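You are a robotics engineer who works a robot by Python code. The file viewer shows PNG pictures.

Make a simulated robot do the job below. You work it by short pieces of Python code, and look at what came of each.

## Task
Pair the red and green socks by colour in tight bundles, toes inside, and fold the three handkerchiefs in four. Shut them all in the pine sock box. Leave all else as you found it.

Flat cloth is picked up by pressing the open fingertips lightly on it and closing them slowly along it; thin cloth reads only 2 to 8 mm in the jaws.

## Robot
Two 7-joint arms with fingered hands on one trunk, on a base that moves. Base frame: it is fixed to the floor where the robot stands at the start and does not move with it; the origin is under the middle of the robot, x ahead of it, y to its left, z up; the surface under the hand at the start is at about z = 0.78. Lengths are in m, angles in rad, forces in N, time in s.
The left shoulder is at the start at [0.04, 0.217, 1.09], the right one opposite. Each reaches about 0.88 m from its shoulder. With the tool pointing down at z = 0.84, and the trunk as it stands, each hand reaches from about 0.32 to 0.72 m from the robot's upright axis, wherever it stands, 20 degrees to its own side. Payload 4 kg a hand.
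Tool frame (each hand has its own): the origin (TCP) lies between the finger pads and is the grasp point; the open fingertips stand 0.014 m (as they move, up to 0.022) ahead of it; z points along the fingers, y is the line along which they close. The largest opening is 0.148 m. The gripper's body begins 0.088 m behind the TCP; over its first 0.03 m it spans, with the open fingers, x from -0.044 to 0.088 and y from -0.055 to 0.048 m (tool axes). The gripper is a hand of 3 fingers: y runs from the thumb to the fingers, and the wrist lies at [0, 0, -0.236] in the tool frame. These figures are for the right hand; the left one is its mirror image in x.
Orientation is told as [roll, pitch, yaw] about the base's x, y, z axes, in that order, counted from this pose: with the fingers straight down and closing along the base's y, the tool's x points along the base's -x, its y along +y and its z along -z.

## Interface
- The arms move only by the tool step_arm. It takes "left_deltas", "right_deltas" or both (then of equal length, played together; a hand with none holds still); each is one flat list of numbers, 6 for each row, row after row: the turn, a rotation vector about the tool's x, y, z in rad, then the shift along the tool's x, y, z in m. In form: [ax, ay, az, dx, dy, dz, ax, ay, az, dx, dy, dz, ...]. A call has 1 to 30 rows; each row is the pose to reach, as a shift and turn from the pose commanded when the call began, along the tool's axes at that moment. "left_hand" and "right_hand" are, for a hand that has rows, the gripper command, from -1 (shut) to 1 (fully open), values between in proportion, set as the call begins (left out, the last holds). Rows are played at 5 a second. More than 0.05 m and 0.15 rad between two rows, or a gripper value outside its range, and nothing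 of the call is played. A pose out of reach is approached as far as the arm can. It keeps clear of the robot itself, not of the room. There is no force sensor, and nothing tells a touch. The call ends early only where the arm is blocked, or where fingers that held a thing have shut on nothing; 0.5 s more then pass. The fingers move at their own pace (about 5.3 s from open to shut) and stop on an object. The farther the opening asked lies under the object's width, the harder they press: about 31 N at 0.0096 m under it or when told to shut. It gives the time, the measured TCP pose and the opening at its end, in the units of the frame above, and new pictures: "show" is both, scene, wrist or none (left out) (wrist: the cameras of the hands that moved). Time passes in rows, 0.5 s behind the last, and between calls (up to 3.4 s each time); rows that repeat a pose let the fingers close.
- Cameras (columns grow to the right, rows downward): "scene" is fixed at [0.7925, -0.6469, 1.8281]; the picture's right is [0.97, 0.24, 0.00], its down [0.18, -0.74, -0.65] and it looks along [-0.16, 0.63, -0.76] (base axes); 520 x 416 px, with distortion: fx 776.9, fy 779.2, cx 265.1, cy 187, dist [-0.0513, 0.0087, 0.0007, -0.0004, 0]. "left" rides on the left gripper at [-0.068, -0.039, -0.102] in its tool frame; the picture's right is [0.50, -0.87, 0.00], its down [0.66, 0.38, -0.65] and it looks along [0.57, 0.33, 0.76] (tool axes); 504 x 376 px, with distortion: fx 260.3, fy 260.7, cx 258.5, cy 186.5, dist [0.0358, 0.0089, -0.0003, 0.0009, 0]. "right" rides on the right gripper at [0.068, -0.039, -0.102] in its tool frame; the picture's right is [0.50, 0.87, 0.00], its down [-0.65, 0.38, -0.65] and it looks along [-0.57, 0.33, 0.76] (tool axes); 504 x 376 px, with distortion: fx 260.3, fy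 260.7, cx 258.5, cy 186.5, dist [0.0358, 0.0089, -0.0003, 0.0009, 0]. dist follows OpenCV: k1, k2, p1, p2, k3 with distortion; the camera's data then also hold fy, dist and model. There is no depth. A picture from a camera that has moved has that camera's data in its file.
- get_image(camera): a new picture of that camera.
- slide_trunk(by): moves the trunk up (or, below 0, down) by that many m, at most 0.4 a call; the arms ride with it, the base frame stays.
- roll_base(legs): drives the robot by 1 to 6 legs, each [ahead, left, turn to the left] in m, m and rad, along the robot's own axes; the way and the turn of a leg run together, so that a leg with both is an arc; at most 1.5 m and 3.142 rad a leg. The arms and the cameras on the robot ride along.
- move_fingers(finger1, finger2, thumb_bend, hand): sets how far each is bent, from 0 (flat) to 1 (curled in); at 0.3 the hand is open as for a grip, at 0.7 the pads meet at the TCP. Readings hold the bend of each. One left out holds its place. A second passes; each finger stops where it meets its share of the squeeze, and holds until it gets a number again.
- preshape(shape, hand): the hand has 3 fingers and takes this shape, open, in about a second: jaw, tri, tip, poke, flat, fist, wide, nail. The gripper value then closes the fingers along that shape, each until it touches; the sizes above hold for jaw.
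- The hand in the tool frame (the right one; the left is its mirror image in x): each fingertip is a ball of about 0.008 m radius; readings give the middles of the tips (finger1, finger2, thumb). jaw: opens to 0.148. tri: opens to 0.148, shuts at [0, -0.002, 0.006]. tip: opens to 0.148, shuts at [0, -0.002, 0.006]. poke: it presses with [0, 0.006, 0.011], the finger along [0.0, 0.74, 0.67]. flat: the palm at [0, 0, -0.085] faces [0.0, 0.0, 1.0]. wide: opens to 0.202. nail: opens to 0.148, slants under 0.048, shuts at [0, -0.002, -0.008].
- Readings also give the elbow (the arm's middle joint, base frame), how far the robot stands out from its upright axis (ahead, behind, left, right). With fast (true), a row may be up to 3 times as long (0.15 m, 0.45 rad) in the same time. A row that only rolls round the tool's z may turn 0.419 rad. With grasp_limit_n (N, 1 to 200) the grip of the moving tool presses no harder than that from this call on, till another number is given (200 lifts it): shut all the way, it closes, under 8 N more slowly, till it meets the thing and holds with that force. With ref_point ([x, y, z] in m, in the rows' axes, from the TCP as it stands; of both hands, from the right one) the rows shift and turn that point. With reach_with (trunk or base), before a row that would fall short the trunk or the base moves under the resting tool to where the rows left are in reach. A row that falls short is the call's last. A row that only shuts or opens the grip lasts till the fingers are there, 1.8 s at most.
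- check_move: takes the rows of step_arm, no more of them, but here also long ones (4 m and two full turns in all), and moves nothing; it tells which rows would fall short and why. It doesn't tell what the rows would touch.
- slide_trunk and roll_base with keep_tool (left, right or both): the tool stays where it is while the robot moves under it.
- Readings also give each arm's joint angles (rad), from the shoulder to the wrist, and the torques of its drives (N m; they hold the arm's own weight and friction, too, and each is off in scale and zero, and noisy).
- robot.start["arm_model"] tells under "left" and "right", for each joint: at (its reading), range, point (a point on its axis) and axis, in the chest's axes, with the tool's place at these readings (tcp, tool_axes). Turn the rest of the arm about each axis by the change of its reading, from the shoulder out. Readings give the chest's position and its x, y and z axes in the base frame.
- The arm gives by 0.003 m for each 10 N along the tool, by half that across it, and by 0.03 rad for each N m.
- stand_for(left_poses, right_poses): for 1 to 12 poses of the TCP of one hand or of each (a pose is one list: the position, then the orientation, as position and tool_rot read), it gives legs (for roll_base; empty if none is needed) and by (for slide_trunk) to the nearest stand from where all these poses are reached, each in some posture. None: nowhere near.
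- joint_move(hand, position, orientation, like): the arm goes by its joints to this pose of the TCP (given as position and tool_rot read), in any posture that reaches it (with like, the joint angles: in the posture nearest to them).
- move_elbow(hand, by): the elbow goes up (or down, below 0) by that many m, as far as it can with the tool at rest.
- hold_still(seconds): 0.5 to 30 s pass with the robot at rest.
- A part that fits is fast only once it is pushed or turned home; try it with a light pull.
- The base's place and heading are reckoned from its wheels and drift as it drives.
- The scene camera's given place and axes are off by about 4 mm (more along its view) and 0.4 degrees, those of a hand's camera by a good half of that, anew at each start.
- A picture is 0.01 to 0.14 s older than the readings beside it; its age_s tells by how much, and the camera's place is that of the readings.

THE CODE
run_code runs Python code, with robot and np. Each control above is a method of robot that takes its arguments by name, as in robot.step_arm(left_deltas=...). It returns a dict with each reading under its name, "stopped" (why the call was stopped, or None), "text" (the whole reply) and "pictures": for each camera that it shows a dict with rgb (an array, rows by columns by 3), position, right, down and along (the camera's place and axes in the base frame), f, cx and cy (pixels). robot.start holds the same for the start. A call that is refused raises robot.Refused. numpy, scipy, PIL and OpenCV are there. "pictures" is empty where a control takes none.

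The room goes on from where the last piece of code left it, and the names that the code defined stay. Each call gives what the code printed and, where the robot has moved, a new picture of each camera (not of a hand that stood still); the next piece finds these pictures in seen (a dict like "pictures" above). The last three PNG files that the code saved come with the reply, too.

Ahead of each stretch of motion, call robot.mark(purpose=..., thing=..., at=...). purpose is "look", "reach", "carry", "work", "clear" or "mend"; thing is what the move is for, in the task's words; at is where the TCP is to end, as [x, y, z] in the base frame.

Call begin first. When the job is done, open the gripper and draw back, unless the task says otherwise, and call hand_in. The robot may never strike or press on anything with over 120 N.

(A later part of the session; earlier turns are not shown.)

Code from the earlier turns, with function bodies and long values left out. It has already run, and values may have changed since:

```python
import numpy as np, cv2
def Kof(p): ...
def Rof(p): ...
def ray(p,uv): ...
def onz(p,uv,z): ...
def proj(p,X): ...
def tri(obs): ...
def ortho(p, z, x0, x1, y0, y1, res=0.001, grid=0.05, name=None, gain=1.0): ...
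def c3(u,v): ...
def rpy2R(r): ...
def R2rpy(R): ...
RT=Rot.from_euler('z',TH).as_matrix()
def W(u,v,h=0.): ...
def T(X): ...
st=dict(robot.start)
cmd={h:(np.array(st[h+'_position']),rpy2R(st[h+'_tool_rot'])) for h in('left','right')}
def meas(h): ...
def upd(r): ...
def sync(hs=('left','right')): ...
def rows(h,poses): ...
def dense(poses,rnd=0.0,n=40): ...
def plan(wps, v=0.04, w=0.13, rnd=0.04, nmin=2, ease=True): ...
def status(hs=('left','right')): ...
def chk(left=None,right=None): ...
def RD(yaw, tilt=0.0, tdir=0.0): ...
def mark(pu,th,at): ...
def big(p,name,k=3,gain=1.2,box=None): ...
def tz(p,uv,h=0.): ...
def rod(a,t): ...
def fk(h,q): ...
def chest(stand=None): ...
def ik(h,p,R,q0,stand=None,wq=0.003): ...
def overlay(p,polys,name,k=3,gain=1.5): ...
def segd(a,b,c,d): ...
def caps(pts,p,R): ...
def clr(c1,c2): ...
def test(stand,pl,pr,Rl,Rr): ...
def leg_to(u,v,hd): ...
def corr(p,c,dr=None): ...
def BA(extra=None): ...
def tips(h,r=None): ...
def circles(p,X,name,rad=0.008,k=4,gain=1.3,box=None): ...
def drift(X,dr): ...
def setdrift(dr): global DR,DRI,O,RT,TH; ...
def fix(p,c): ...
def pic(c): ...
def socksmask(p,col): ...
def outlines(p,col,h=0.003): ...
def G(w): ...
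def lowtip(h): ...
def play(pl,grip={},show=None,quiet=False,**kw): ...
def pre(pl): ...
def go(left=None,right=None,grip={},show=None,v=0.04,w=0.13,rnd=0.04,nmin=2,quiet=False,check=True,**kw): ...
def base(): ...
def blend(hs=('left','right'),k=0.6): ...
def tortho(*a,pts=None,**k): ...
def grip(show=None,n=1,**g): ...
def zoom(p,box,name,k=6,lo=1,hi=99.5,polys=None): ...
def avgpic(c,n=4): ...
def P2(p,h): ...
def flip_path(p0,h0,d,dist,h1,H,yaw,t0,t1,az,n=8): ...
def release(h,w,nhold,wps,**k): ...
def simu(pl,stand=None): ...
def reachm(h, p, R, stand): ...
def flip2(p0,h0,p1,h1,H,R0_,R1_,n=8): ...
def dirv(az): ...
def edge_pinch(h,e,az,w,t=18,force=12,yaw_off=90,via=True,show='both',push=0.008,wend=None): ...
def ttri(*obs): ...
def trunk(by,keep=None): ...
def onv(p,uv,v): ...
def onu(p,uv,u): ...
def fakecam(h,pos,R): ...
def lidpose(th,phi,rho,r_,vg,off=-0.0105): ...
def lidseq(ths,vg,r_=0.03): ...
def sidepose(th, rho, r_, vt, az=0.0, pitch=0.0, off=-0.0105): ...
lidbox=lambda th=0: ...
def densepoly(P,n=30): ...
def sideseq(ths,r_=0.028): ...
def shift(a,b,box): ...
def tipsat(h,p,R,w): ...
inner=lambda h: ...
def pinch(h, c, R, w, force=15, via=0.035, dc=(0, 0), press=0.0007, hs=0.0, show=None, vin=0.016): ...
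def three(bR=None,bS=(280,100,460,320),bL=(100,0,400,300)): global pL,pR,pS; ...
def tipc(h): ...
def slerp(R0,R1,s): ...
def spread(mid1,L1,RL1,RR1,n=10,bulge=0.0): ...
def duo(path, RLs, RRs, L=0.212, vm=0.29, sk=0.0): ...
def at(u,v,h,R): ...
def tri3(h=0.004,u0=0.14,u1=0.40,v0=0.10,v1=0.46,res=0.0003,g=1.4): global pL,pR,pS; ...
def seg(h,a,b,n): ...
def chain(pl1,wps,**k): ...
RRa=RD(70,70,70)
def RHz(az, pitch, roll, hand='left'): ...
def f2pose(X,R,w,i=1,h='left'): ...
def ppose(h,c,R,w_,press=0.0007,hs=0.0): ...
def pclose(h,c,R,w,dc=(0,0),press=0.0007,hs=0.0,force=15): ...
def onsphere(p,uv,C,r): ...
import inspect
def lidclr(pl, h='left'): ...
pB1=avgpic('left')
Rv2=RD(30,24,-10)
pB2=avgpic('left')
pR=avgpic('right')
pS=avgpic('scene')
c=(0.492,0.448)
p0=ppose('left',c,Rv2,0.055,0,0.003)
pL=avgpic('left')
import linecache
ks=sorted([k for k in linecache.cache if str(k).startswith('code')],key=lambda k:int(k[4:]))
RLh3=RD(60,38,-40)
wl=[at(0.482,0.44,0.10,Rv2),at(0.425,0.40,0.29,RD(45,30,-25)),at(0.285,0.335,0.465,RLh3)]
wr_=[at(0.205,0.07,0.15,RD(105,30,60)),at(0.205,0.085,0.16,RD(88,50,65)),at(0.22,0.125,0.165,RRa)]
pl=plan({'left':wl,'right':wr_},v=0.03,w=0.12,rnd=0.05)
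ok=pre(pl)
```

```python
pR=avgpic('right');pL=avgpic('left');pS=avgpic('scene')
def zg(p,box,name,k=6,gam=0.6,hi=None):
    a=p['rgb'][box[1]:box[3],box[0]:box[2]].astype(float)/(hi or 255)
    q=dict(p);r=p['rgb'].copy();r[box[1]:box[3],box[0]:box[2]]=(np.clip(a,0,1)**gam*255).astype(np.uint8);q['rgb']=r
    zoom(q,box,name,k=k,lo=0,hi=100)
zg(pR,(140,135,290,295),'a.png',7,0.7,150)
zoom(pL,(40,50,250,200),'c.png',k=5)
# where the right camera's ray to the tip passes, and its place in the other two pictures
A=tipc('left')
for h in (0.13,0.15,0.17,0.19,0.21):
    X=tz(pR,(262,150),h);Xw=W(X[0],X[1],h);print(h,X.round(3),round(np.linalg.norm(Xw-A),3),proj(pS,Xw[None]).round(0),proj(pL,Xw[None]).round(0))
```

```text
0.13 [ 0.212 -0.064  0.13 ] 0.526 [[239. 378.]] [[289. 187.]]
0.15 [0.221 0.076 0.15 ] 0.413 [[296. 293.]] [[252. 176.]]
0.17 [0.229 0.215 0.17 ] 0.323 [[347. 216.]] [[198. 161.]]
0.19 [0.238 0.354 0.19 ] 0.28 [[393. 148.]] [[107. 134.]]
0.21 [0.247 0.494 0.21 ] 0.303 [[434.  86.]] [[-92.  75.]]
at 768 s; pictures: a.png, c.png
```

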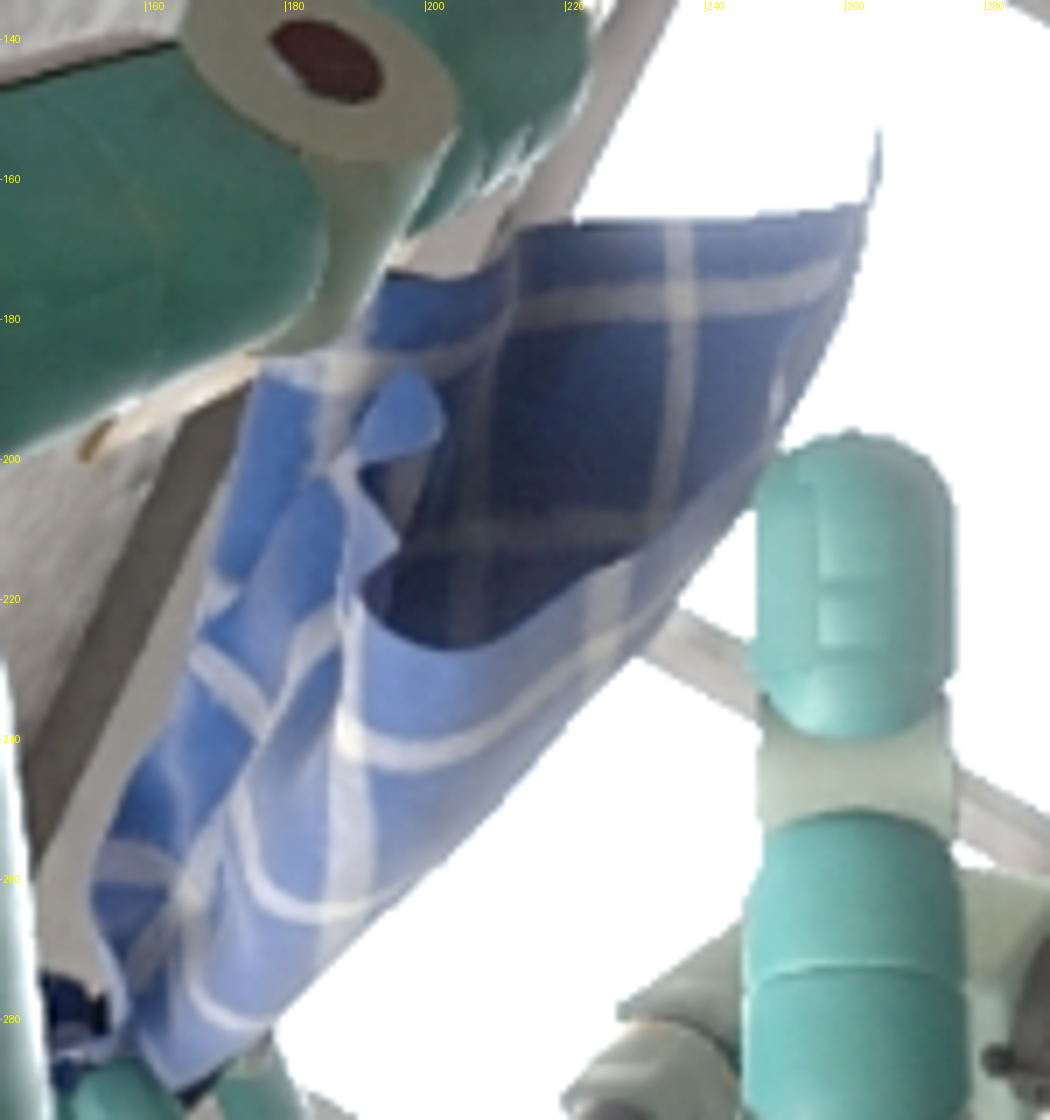

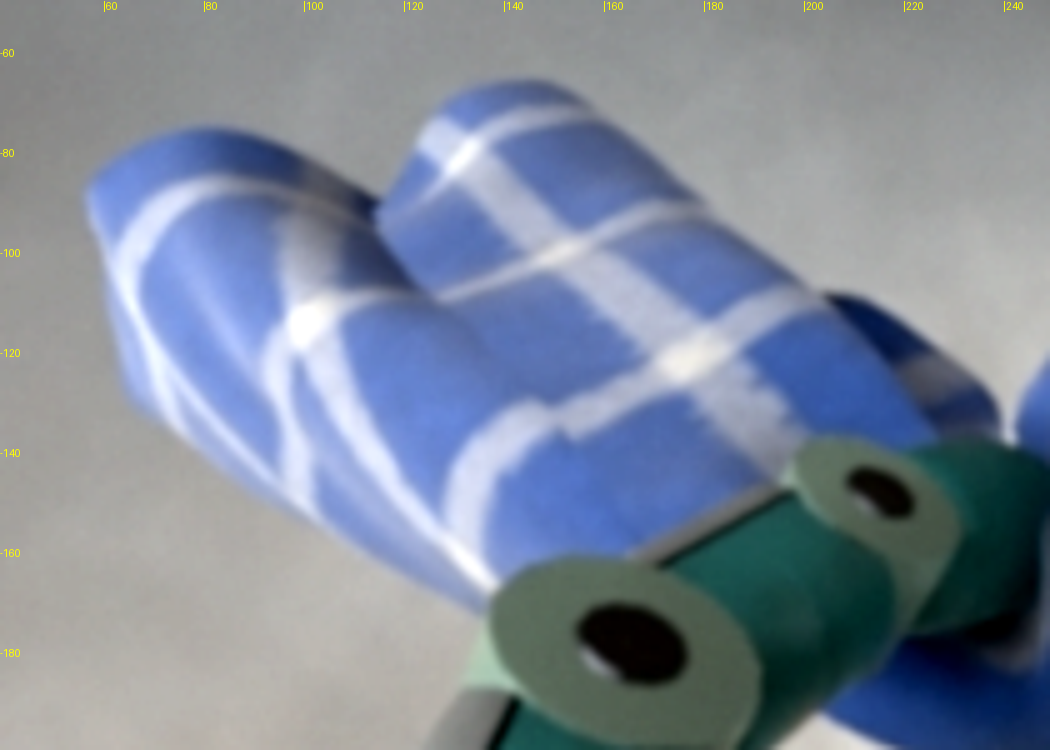

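```python
for n,a,b in [('cross a',(395.5,126),(189,241)),('cross b',(395.5,126),(226,226)),('stripe end',(398,144),(190,221)),('B1',(428,132),(196,212)),('B2',(428,132),(197,187)),('B3',(428,132),(203,195)),('x2',(419,114),(188,201)),('x3',(419,114),(188,221)),('cross up',(398.5,87),(188,265)),('c2',(430,87),(174,248)),('c2b',(430,87),(167,262)),('edge st',(447,92),(178,237)),('edge st1',(437,117),(188,201)),('low',(419,135),(196,212))]:
    print(n,end=' ');ttri((pS,a),(pR,b))
print('C',end=' ');ttri((pL,(65,128)),(pR,(264.5,153)))
zoom(pS,(365,70,470,155),'b.png',k=11)
zg(pR,(160,170,240,260),'a.png',12,0.8,150)
```

```text
cross a [0.2592 0.273  0.3179] [array([-0.4, -0.2]), array([-0.3, -0.3])]
cross b [0.24   0.3031 0.289 ] [array([-7.1, -3.6]), array([-6.2, -5.7])]
stripe end [0.2682 0.2691 0.2916] [array([-0.3, -0.2]), array([-0.3, -0.3])]
B1 [0.2847 0.3097 0.2958] [array([-7.1, -4.7]), array([-6.5, -5.9])]
B2 [0.2912 0.3279 0.2742] [array([-0.2, -0.1]), array([-0.1, -0.1])]
B3 [0.2852 0.3265 0.2778] [array([-4.1, -2.9]), array([-3.8, -3.5])]
x2 [0.2836 0.3243 0.3002] [array([5.7, 4.2]), array([5.1, 4.9])]
x3 [0.278  0.3111 0.3167] [array([-0., -0.]), array([-0., -0.])]
cross up [0.2484 0.295  0.3646] [array([0.2, 0.1]), array([0.1, 0.1])]
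c2 [0.2819 0.315  0.3659] [array([-1.6, -1. ]), array([-1.3, -1.2])]
c2b [0.2822 0.3007 0.3794] [array([-3.8, -2.3]), array([-3.1, -2.8])]
edge st [0.2944 0.3307 0.3559] [array([-6.5, -4.1]), array([-5.2, -4.6])]
edge st1 [0.2965 0.334  0.3017] [array([-0.8, -0.6]), array([-0.7, -0.7])]
low [0.2793 0.3007 0.2921] [array([-4.7, -3.1]), array([-4.4, -4. ])]
C [0.2344 0.3959 0.1982] [array([ 0.1, -0.5]), array([0.3, 0.2])]
at 768 s; pictures: b.png, a.png
```

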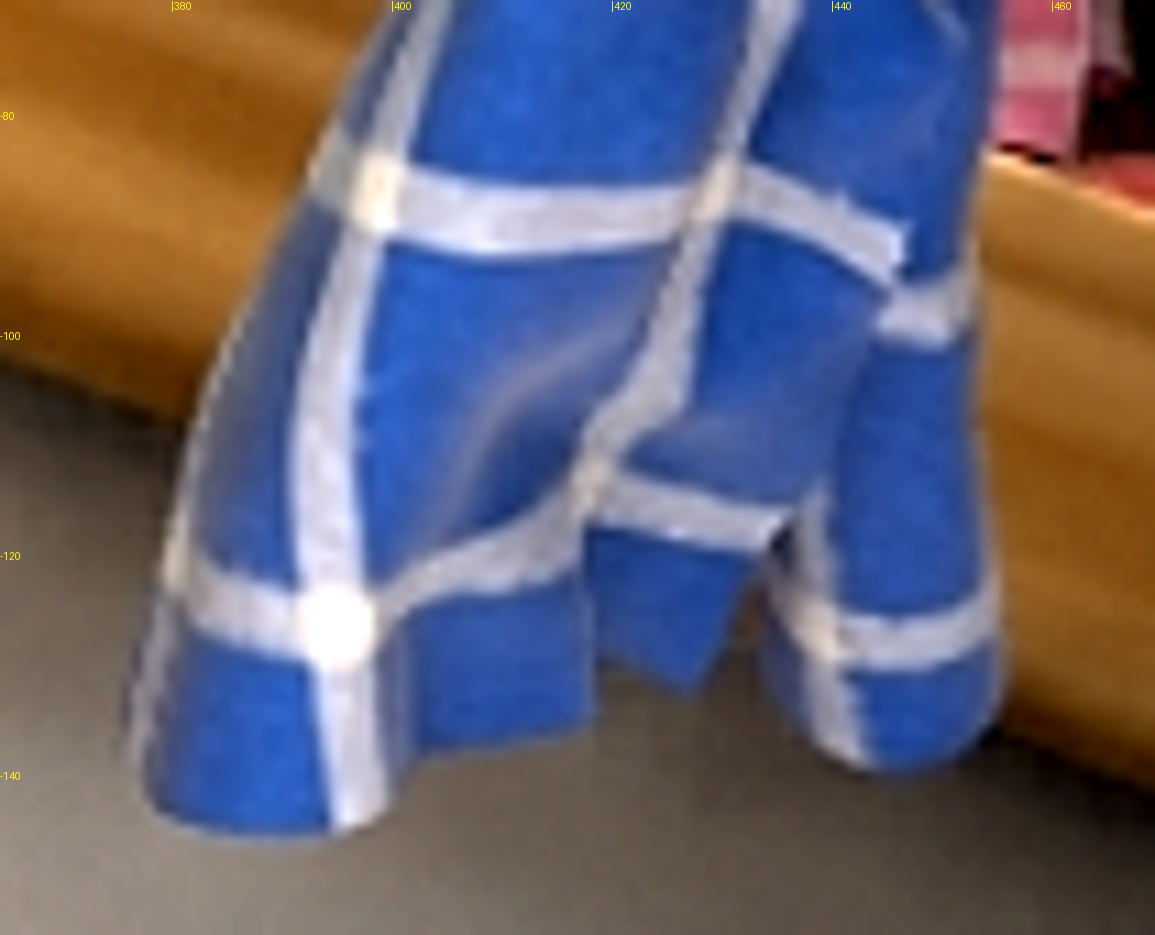

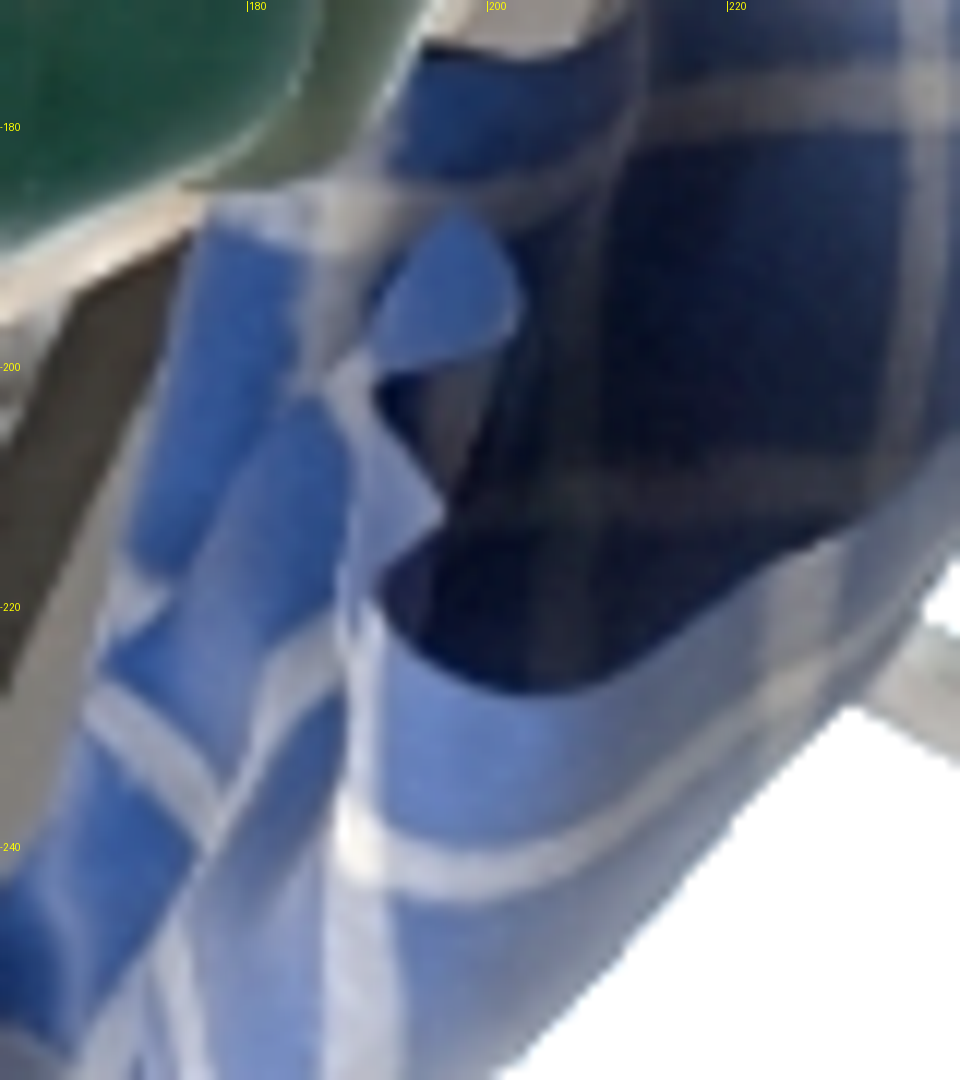

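```python
print(ttri((pL,(57,88)),(pR,(262,165))))
print(ttri((pL,(73,135)),(pR,(262.5,170))))
for pit in (-15,-25,-35):
  for az in (70,87):
    Rm=RHz(az,pit,0,'right')
    wl=[at(0.295,0.30,0.575,RLh3)]
    wr_=[at(0.225,0.20,0.23,RHz(az,0,0,'right')),at(0.243,0.31,0.30,Rm)]
    pl=plan({'left':wl,'right':wr_},v=0.03,w=0.12,rnd=0.05)
    q=np.array(st['right_joint angles'])
    for p,R in pl['right']: q,er,pts=ik('right',p,R,q,None)
    print(pit,az,pre(pl),q.round(2),round(er,4),T(pts[3]).round(3),T(pts[5]).round(3))
```

```text
[0.2523 0.41   0.2177] [array([-5. , 21.8]), array([-11.6,  -7.6])]
[0.2523 0.41   0.2177]
[0.2286 0.3895 0.2209] [array([-0.6,  3.5]), array([-1.9, -1.6])]
[0.2286 0.3895 0.2209]
-15 70 True [ 0.89  0.59 -1.08  1.95 -0.45  0.16 -0.09] 0.0 [ 0.011 -0.137  0.182] [0.163 0.091 0.238]
-15 87 True [ 1.02  0.55 -1.16  1.67 -0.37  0.7  -0.32] 0.0 [ 0.04  -0.126  0.212] [0.231 0.077 0.238]
-25 70 True [ 0.68  0.46 -0.88  1.87 -0.46  0.35 -0.32] 0.0 [-0.014 -0.094  0.122] [0.168 0.104 0.198]
-25 87 True [ 0.89  0.47 -1.05  1.61 -0.32  0.81 -0.5 ] 0.0 [ 0.029 -0.1    0.171] [0.231 0.091 0.198]
-35 70 True [ 0.56  0.32 -0.74  1.76 -0.45  0.55 -0.55] 0.0 [-0.032 -0.046  0.084] [0.175 0.124 0.161]
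-35 87 True [ 0.79  0.38 -0.97  1.52 -0.28  0.95 -0.67] 0.0 [ 0.02  -0.067  0.138] [0.233 0.112 0.161]
at 768 s; pictures: scene
```

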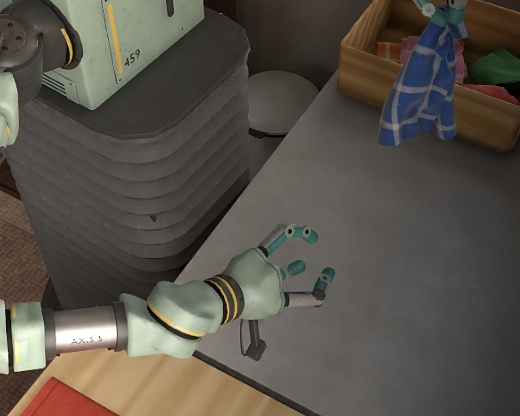

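```python
Rm=RHz(87,-28,0,'right')
Cm=np.array([0.245,0.356,0.352])
hv=at(*Cm,Rm);hv=(hv[0]-0.065*Rm[:,2],Rm)
wl=[at(0.29,0.315,0.55,RLh3),at(0.295,0.295,0.60,RLh3)]
wr_=[at(0.228,0.19,0.225,RHz(82,-2,0,'right')),hv]
pl=plan({'left':wl,'right':wr_},v=0.025,w=0.1,rnd=0.04)
ok=pre(pl);print(ok,len(pl['left']));simu(pl)
if ok:
    mark('reach','blue handkerchief',W(*Cm));play(pl,grip={'right':G(0.042)})
    pR=avgpic('right');pL=avgpic('left');pS=avgpic('scene')
    zg(pR,(120,60,380,300),'a.png',4,0.7,200);zoom(pS,(320,0,500,170),'b.png',k=6);zoom(pL,(0,40,300,260),'c.png',k=4)
```

```text
True 13
[(0, 0, 303), (0, 0, 303), (0, 0, 303), (0, 0, 303), (0, 0, 303), (0, 0, 303), (0, 0, 303), (0, 0, 303), (0, 0, 303), (0, 0, 303), (0, 0, 303), (0, 0, 303), (0, 0, 303)]
{'left': array([ 2.3501,  0.3696, -1.4668,  1.1711, -1.8054,  1.8671, -0.0757]), 'right': array([ 0.8804,  0.4765, -1.0099,  1.6291, -0.288 ,  0.8179, -0.5001])}
left T [0.2923 0.2974 0.6059] err mm [ 0.2 -0.   1.2] rot err 0.004 w 0.0 q [2.353, 0.379, -1.463, 1.208, -1.805, 1.862, -0.051] elb [0.0605 0.5843 0.6219]
right T [0.2417 0.2941 0.3194] err mm [0.2 0.7 0.7] rot err 0.006 w 0.0425 q [0.878, 0.487, -1.021, 1.644, -0.274, 0.815, -0.525] elb [ 0.0256 -0.1036  0.171 ]
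at 772 s; pictures: scene, right, left, a.png, b.png, c.png
```

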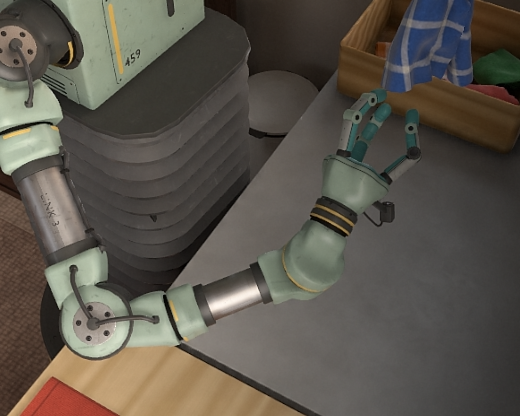

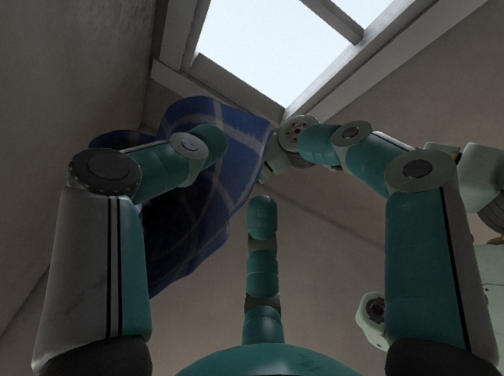

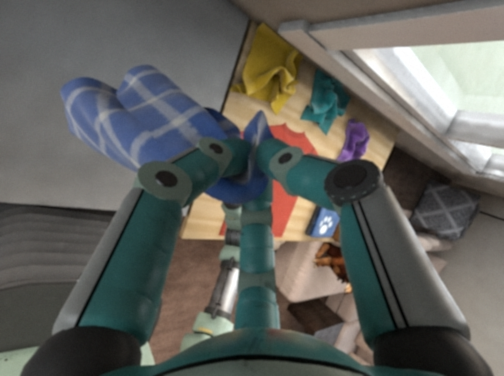

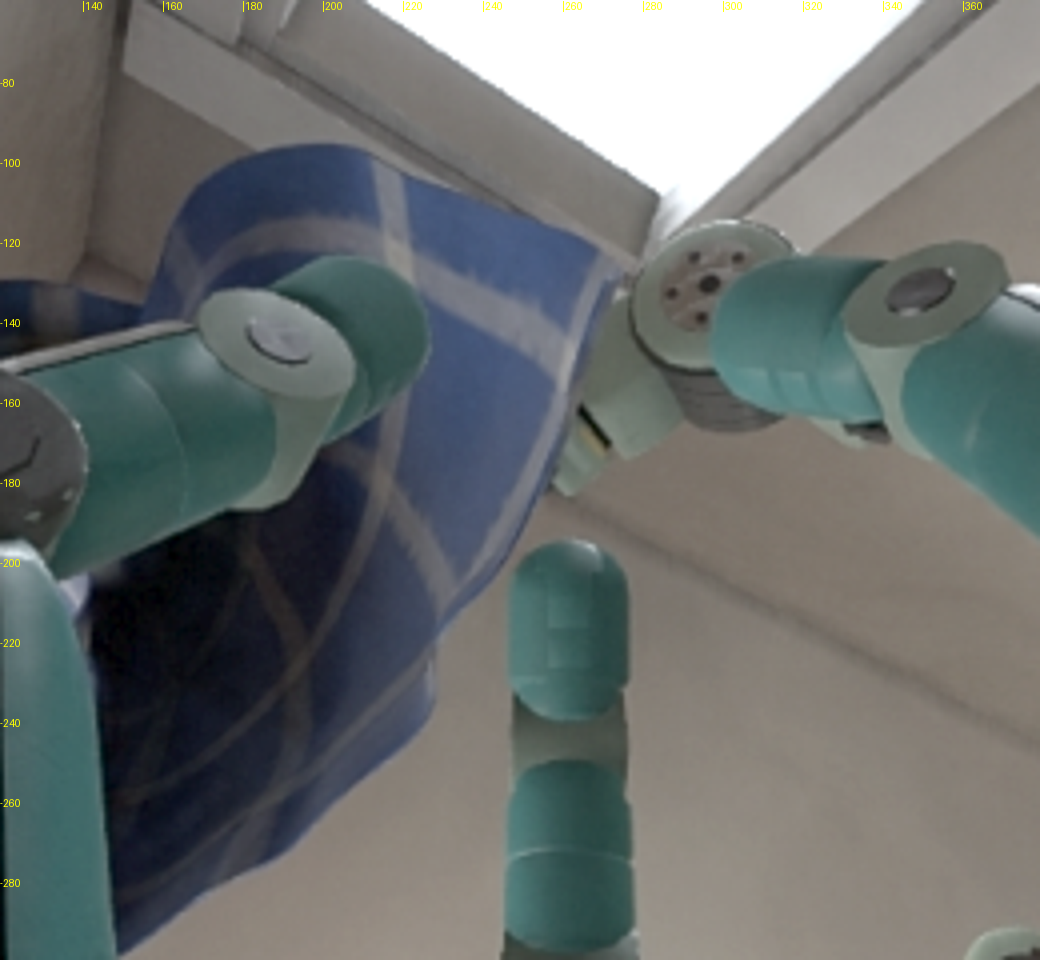

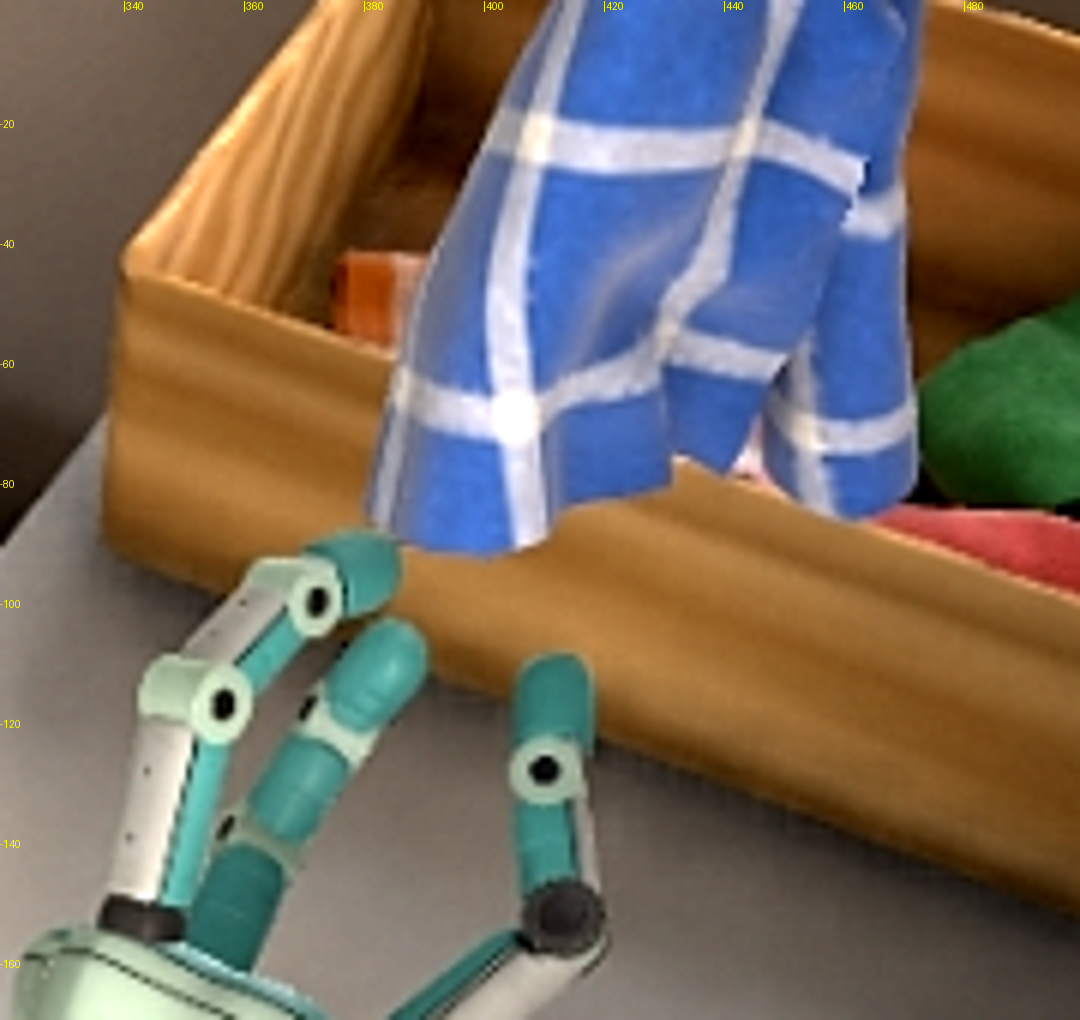

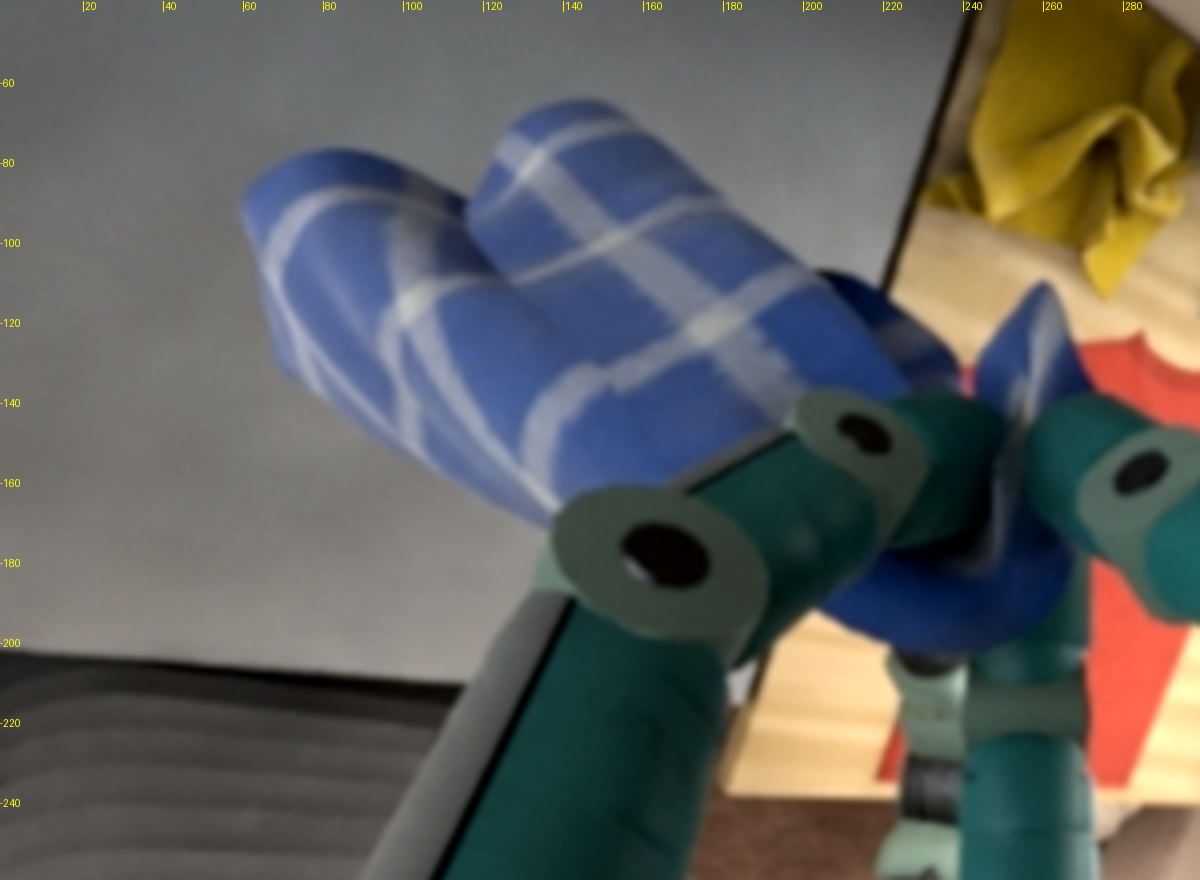

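```python
C=ttri((pL,(69,130)),(pR,(276.5,128)))
x1=ttri((pL,(78,134)),(pR,(260,150)))
x2=ttri((pL,(66,103)),(pR,(219,128)))
x3=ttri((pL,(101,148)),(pR,(230,209)))
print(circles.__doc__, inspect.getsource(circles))
zg(pR,(200,90,320,230),'a.png',8,0.8,200);zoom(pL,(45,70,135,170),'c.png',k=10)
```

```text
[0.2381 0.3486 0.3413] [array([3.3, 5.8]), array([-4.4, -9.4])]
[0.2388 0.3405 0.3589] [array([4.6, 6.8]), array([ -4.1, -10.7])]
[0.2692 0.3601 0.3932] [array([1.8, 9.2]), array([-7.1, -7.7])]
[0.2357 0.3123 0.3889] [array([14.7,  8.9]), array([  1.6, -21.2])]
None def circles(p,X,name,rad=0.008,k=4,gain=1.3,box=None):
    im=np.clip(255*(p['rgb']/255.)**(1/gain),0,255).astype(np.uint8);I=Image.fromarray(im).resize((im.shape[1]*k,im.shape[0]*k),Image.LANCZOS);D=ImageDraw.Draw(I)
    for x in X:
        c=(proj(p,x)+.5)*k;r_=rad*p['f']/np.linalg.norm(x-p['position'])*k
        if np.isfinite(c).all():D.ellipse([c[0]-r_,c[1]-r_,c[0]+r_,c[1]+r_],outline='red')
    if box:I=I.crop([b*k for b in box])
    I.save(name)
at 772 s; pictures: a.png, c.png
```

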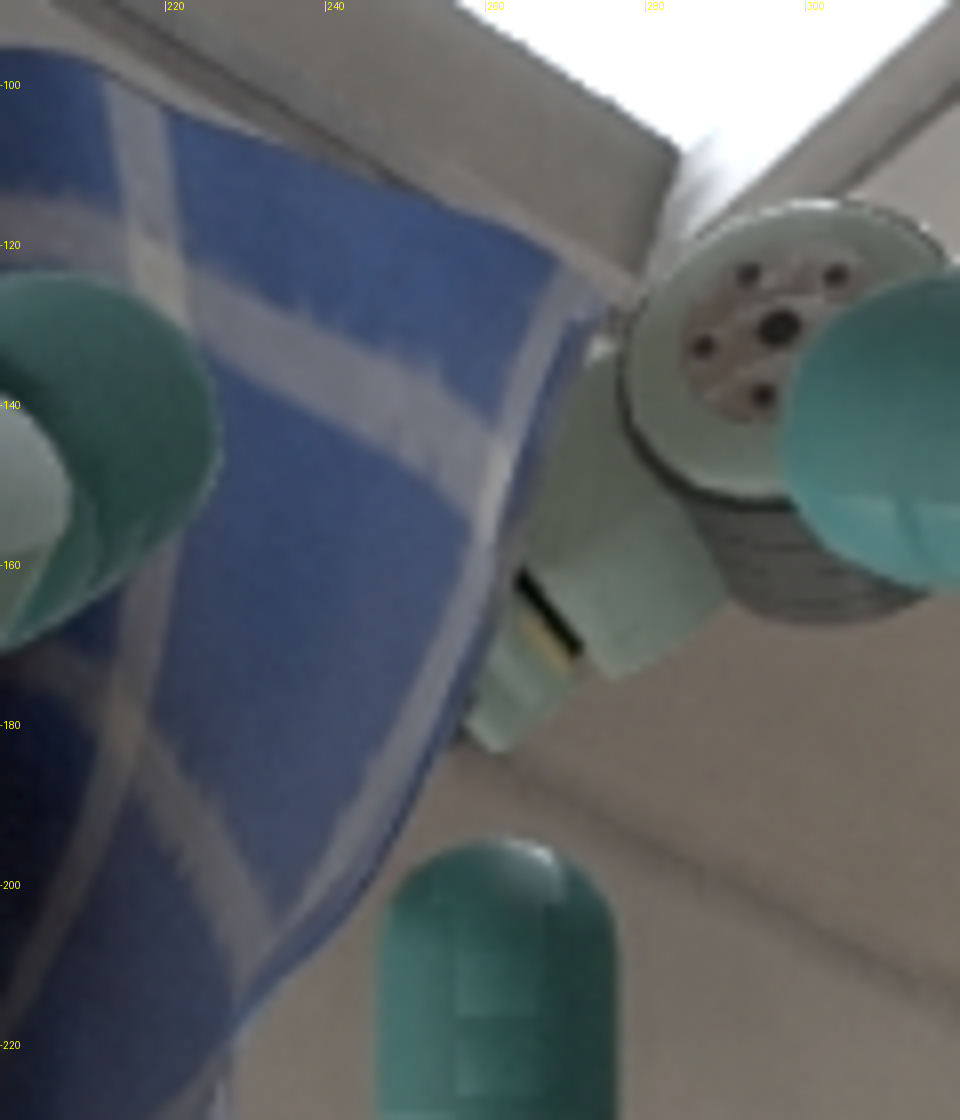

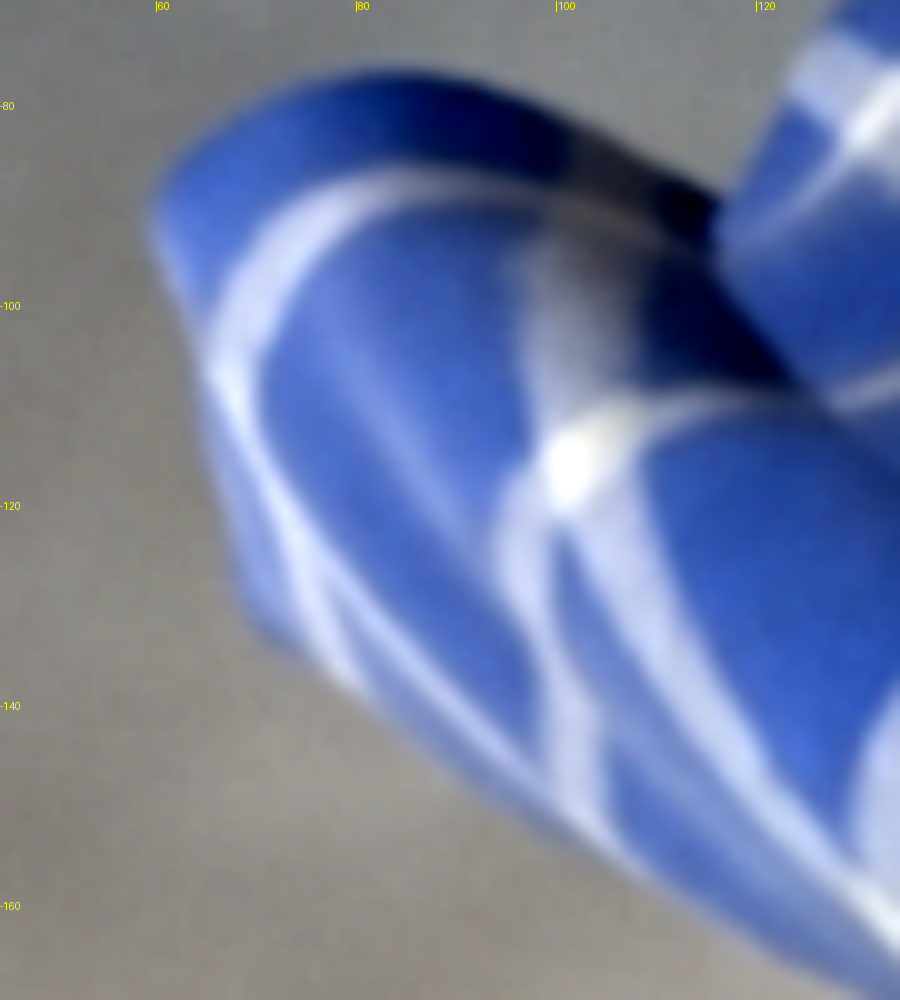

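```python
cam=T(pR['position']);print(cam)
for h in (0.32,0.33,0.335,0.34,0.345,0.35):
    X=tz(pR,(276.5,128),h);Xw=W(X[0],X[1],h);print(X.round(4),'dist',round(np.linalg.norm(Xw-tipc('left')),3),proj(pL,Xw[None]).round(0),proj(pS,Xw[None]).round(0))
print('cross')
for h in (0.35,0.36,0.37,0.38):
    X=tz(pR,(260,150),h);Xw=W(X[0],X[1],h);print(X.round(4),'dist',round(np.linalg.norm(Xw-tipc('left')),3),proj(pL,Xw[None]).round(0))
print('cross2')
for h in (0.37,0.38,0.39,0.40):
    X=tz(pR,(219,126),h);Xw=W(X[0],X[1],h);print(X.round(4),'dist',round(np.linalg.norm(Xw-tipc('left')),3),proj(pL,Xw[None]).round(0))
print('cross3')
for h in (0.38,0.39,0.40,0.41):
    X=tz(pR,(230,209),h);Xw=W(X[0],X[1],h);print(X.round(4),'dist',round(np.linalg.norm(Xw-tipc('left')),3),proj(pL,Xw[None]).round(0))
print('cross4')
for h in (0.39,0.40,0.41,0.42,0.43):
    X=tz(pR,(215,181),h);Xw=W(X[0],X[1],h);print(X.round(4),'dist',round(np.linalg.norm(Xw-tipc('left')),3),proj(pL,Xw[None]).round(0))
```

```text
[0.2796 0.2349 0.212 ]
[0.2408 0.3258 0.32  ] dist 0.287 [[ 94. 135.]] [[398.  96.]]
[0.2372 0.3342 0.33  ] dist 0.279 [[ 87. 138.]] [[399.  86.]]
[0.2354 0.3384 0.335 ] dist 0.275 [[ 82. 139.]] [[400.  81.]]
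[0.2336 0.3426 0.34  ] dist 0.271 [[ 78. 141.]] [[400.  77.]]
[0.2318 0.3468 0.345 ] dist 0.268 [[ 73. 142.]] [[401.  72.]]
[0.23  0.351 0.35 ] dist 0.264 [[ 68. 144.]] [[401.  67.]]
cross
[0.2363 0.3283 0.35  ] dist 0.259 [[ 94. 144.]]
[0.2331 0.3351 0.36  ] dist 0.251 [[ 87. 147.]]
[0.23   0.3419 0.37  ] dist 0.244 [[ 80. 151.]]
[0.2269 0.3486 0.38  ] dist 0.236 [[ 72. 154.]]
cross2
[0.2645 0.3428 0.37  ] dist 0.237 [[ 87. 119.]]
[0.2636 0.3496 0.38  ] dist 0.229 [[ 79. 119.]]
[0.2626 0.3565 0.39  ] dist 0.221 [[ 71. 120.]]
[0.2617 0.3633 0.4   ] dist 0.214 [[ 62. 120.]]
cross3
[0.2337 0.2933 0.38  ] dist 0.228 [[132. 160.]]
[0.231  0.2968 0.39  ] dist 0.22 [[130. 164.]]
[0.2283 0.3003 0.4   ] dist 0.211 [[128. 169.]]
[0.2255 0.3037 0.41  ] dist 0.202 [[126. 173.]]
cross4
[0.2491 0.3119 0.39  ] dist 0.216 [[119. 146.]]
[0.2474 0.3162 0.4   ] dist 0.207 [[116. 148.]]
[0.2457 0.3206 0.41  ] dist 0.198 [[113. 151.]]
[0.244  0.3249 0.42  ] dist 0.189 [[109. 155.]]
[0.2422 0.3292 0.43  ] dist 0.181 [[105. 158.]]
at 772 s; pictures: none, as the robot has not moved
```

```python
Rm=RHz(83,-28,0,'right')
Cm=np.array([0.2335,0.336,0.351])
pg=at(*Cm,Rm);print(T(tipsat('right',*pg,0.042)))
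mark('reach','blue handkerchief',W(*Cm))
go(right=[(pg[0]-0.03*Rm[:,2]+RT@np.array([0,0,-0.003]),Rm),pg],v=0.012,rnd=0.01)
pR=avgpic('right');pS=avgpic('scene')
zg(pR,(150,70,370,270),'a.png',5,0.8,200);zoom(pS,(340,20,480,150),'b.png',k=7)
```

```text
[[0.2205 0.3495 0.3288]
 [0.2177 0.3261 0.3732]
 [0.2623 0.3325 0.351 ]]
right T [0.2325 0.3309 0.3489] err mm [-0.3  0.2  0.7] rot err 0.006 w 0.0425 q [0.888, 0.438, -1.014, 1.775, -0.225, 0.541, -0.457] elb [ 0.0345 -0.0876  0.169 ]
at 774 s; pictures: scene, right, a.png, b.png
```

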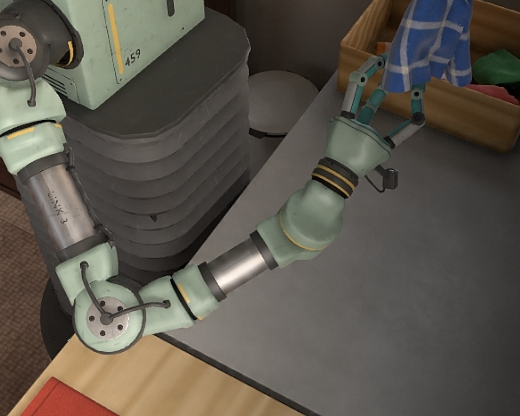

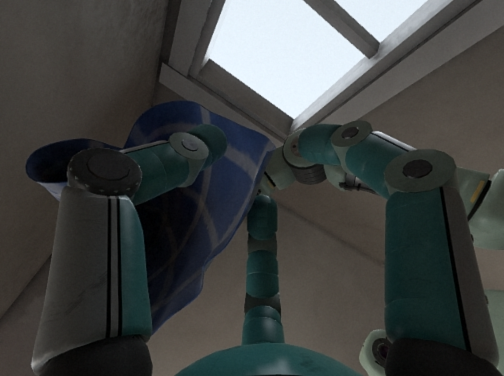

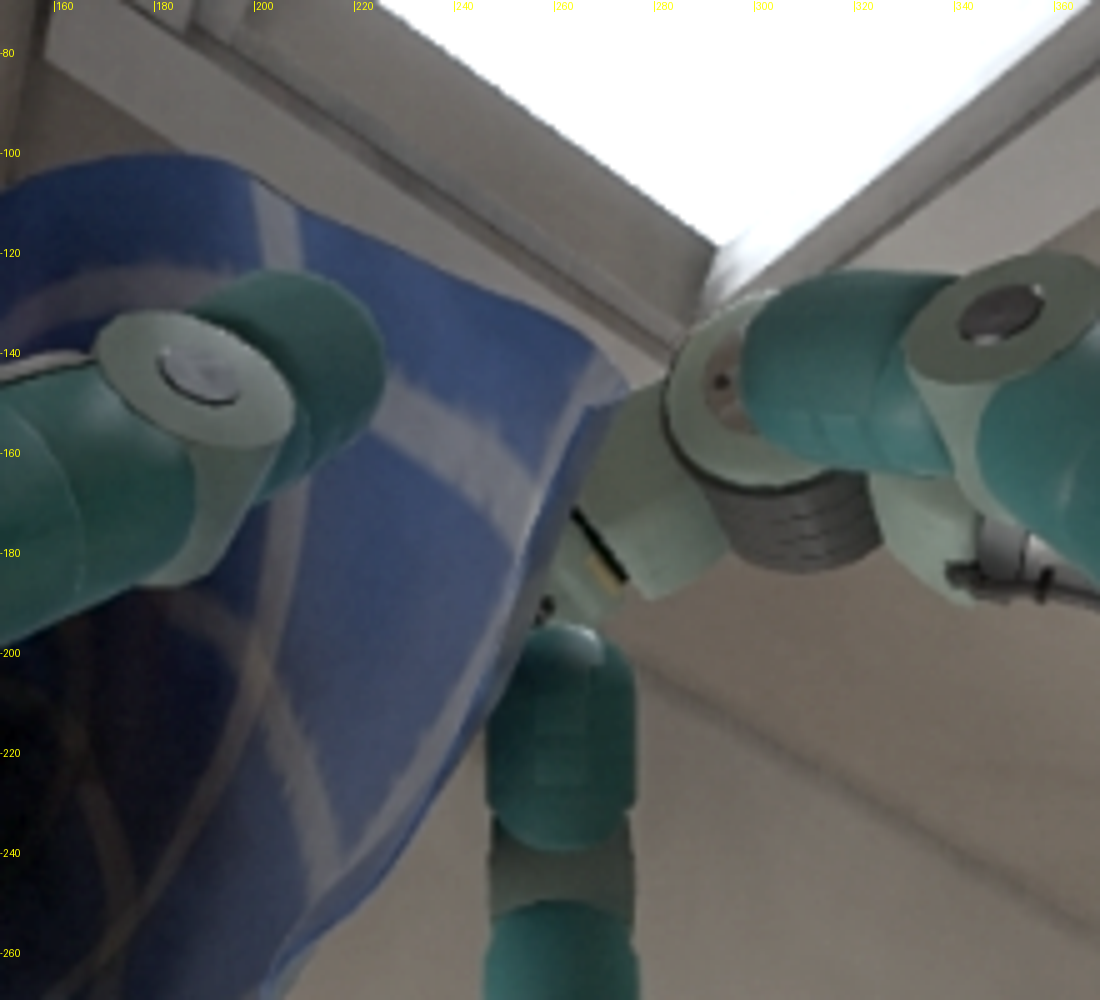

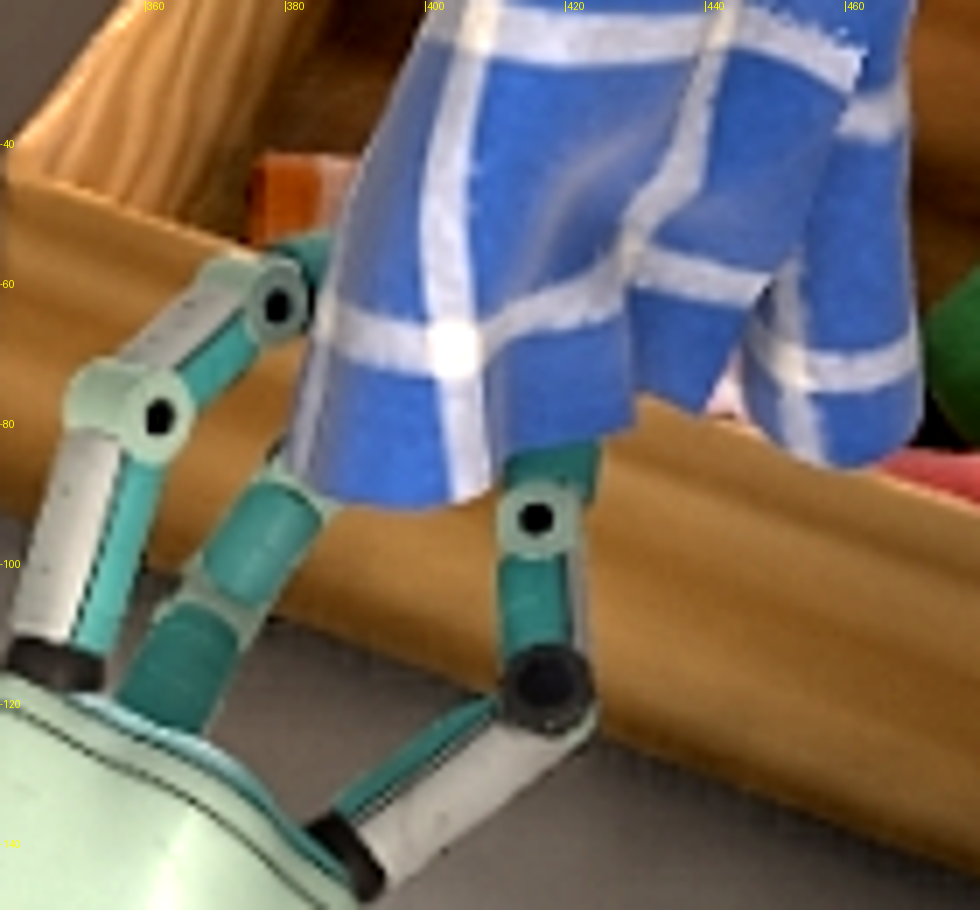

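```python
for nm,a,b in [('C',(0.2408,0.3258,0.32),(0.23,0.351,0.35)),('x1',(0.2363,0.3283,0.35),(0.2269,0.3486,0.38)),('x4',(0.2491,0.3119,0.39),(0.2422,0.3292,0.43))]:
    for s in np.linspace(0,1.5,7):
        X=np.array(a)+s*(np.array(b)-a);print(nm,X.round(4),proj(pR,W(*X)[None]).round(1))
print(proj(pR,tipc('right')[None]))
```

```text
C [0.2408 0.3258 0.32  ] [[271.6 152.3]]
C [0.2381 0.3321 0.3275] [[272.8 150.9]]
C [0.2354 0.3384 0.335 ] [[273.7 149.8]]
C [0.2327 0.3447 0.3425] [[274.6 148.9]]
C [0.23  0.351 0.35 ] [[275.3 148.1]]
C [0.2273 0.3573 0.3575] [[275.9 147.4]]
C [0.2246 0.3636 0.365 ] [[276.4 146.8]]
x1 [0.2363 0.3283 0.35  ] [[250.6 177.1]]
x1 [0.234  0.3334 0.3575] [[251.7 175.8]]
x1 [0.2316 0.3385 0.365 ] [[252.6 174.7]]
x1 [0.2292 0.3435 0.3725] [[253.5 173.7]]
x1 [0.2269 0.3486 0.38  ] [[254.2 172.9]]
x1 [0.2245 0.3537 0.3875] [[254.9 172.1]]
x1 [0.2222 0.3588 0.395 ] [[255.5 171.4]]
x4 [0.2491 0.3119 0.39  ] [[192.7 210.9]]
x4 [0.2474 0.3162 0.4   ] [[194.6 209.2]]
x4 [0.2456 0.3206 0.41  ] [[196.3 207.8]]
x4 [0.2439 0.3249 0.42  ] [[197.7 206.5]]
x4 [0.2422 0.3292 0.43  ] [[199.  205.4]]
x4 [0.2405 0.3335 0.44  ] [[200.2 204.4]]
x4 [0.2388 0.3378 0.45  ] [[201.2 203.5]]
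[[259.6492 168.0373]]
at 774 s; pictures: none, as the robot has not moved
```

```python
p0=cmd['right'][0];d=RT@np.array([0.002,-0.001,-0.003]);n=9
mark('reach','blue handkerchief',p0+d)
play({'right':[(p0+d*min(1,2*s),Rm) for s in np.linspace(1/n,1,n)]},grip={'right':-1},grasp_limit_n=15);print(st['right_fingertips'])
pR=avgpic('right');pS=avgpic('scene')
zg(pR,(150,70,370,270),'a.png',5,0.8,200);zoom(pS,(340,20,480,150),'b.png',k=7)
```

```text
right T [0.2346 0.3296 0.3459] err mm [-0.3 -0.1  0.7] rot err 0.007 w 0.0 q [0.885, 0.436, -1.012, 1.765, -0.229, 0.555, -0.464] elb [ 0.0336 -0.0878  0.168 ]
[[0.0066, 0.0066, 0.0083], [-0.0063, 0.0059, 0.0086], [0.0002, -0.0059, 0.0087]]
at 778 s; pictures: scene, right, a.png, b.png
```

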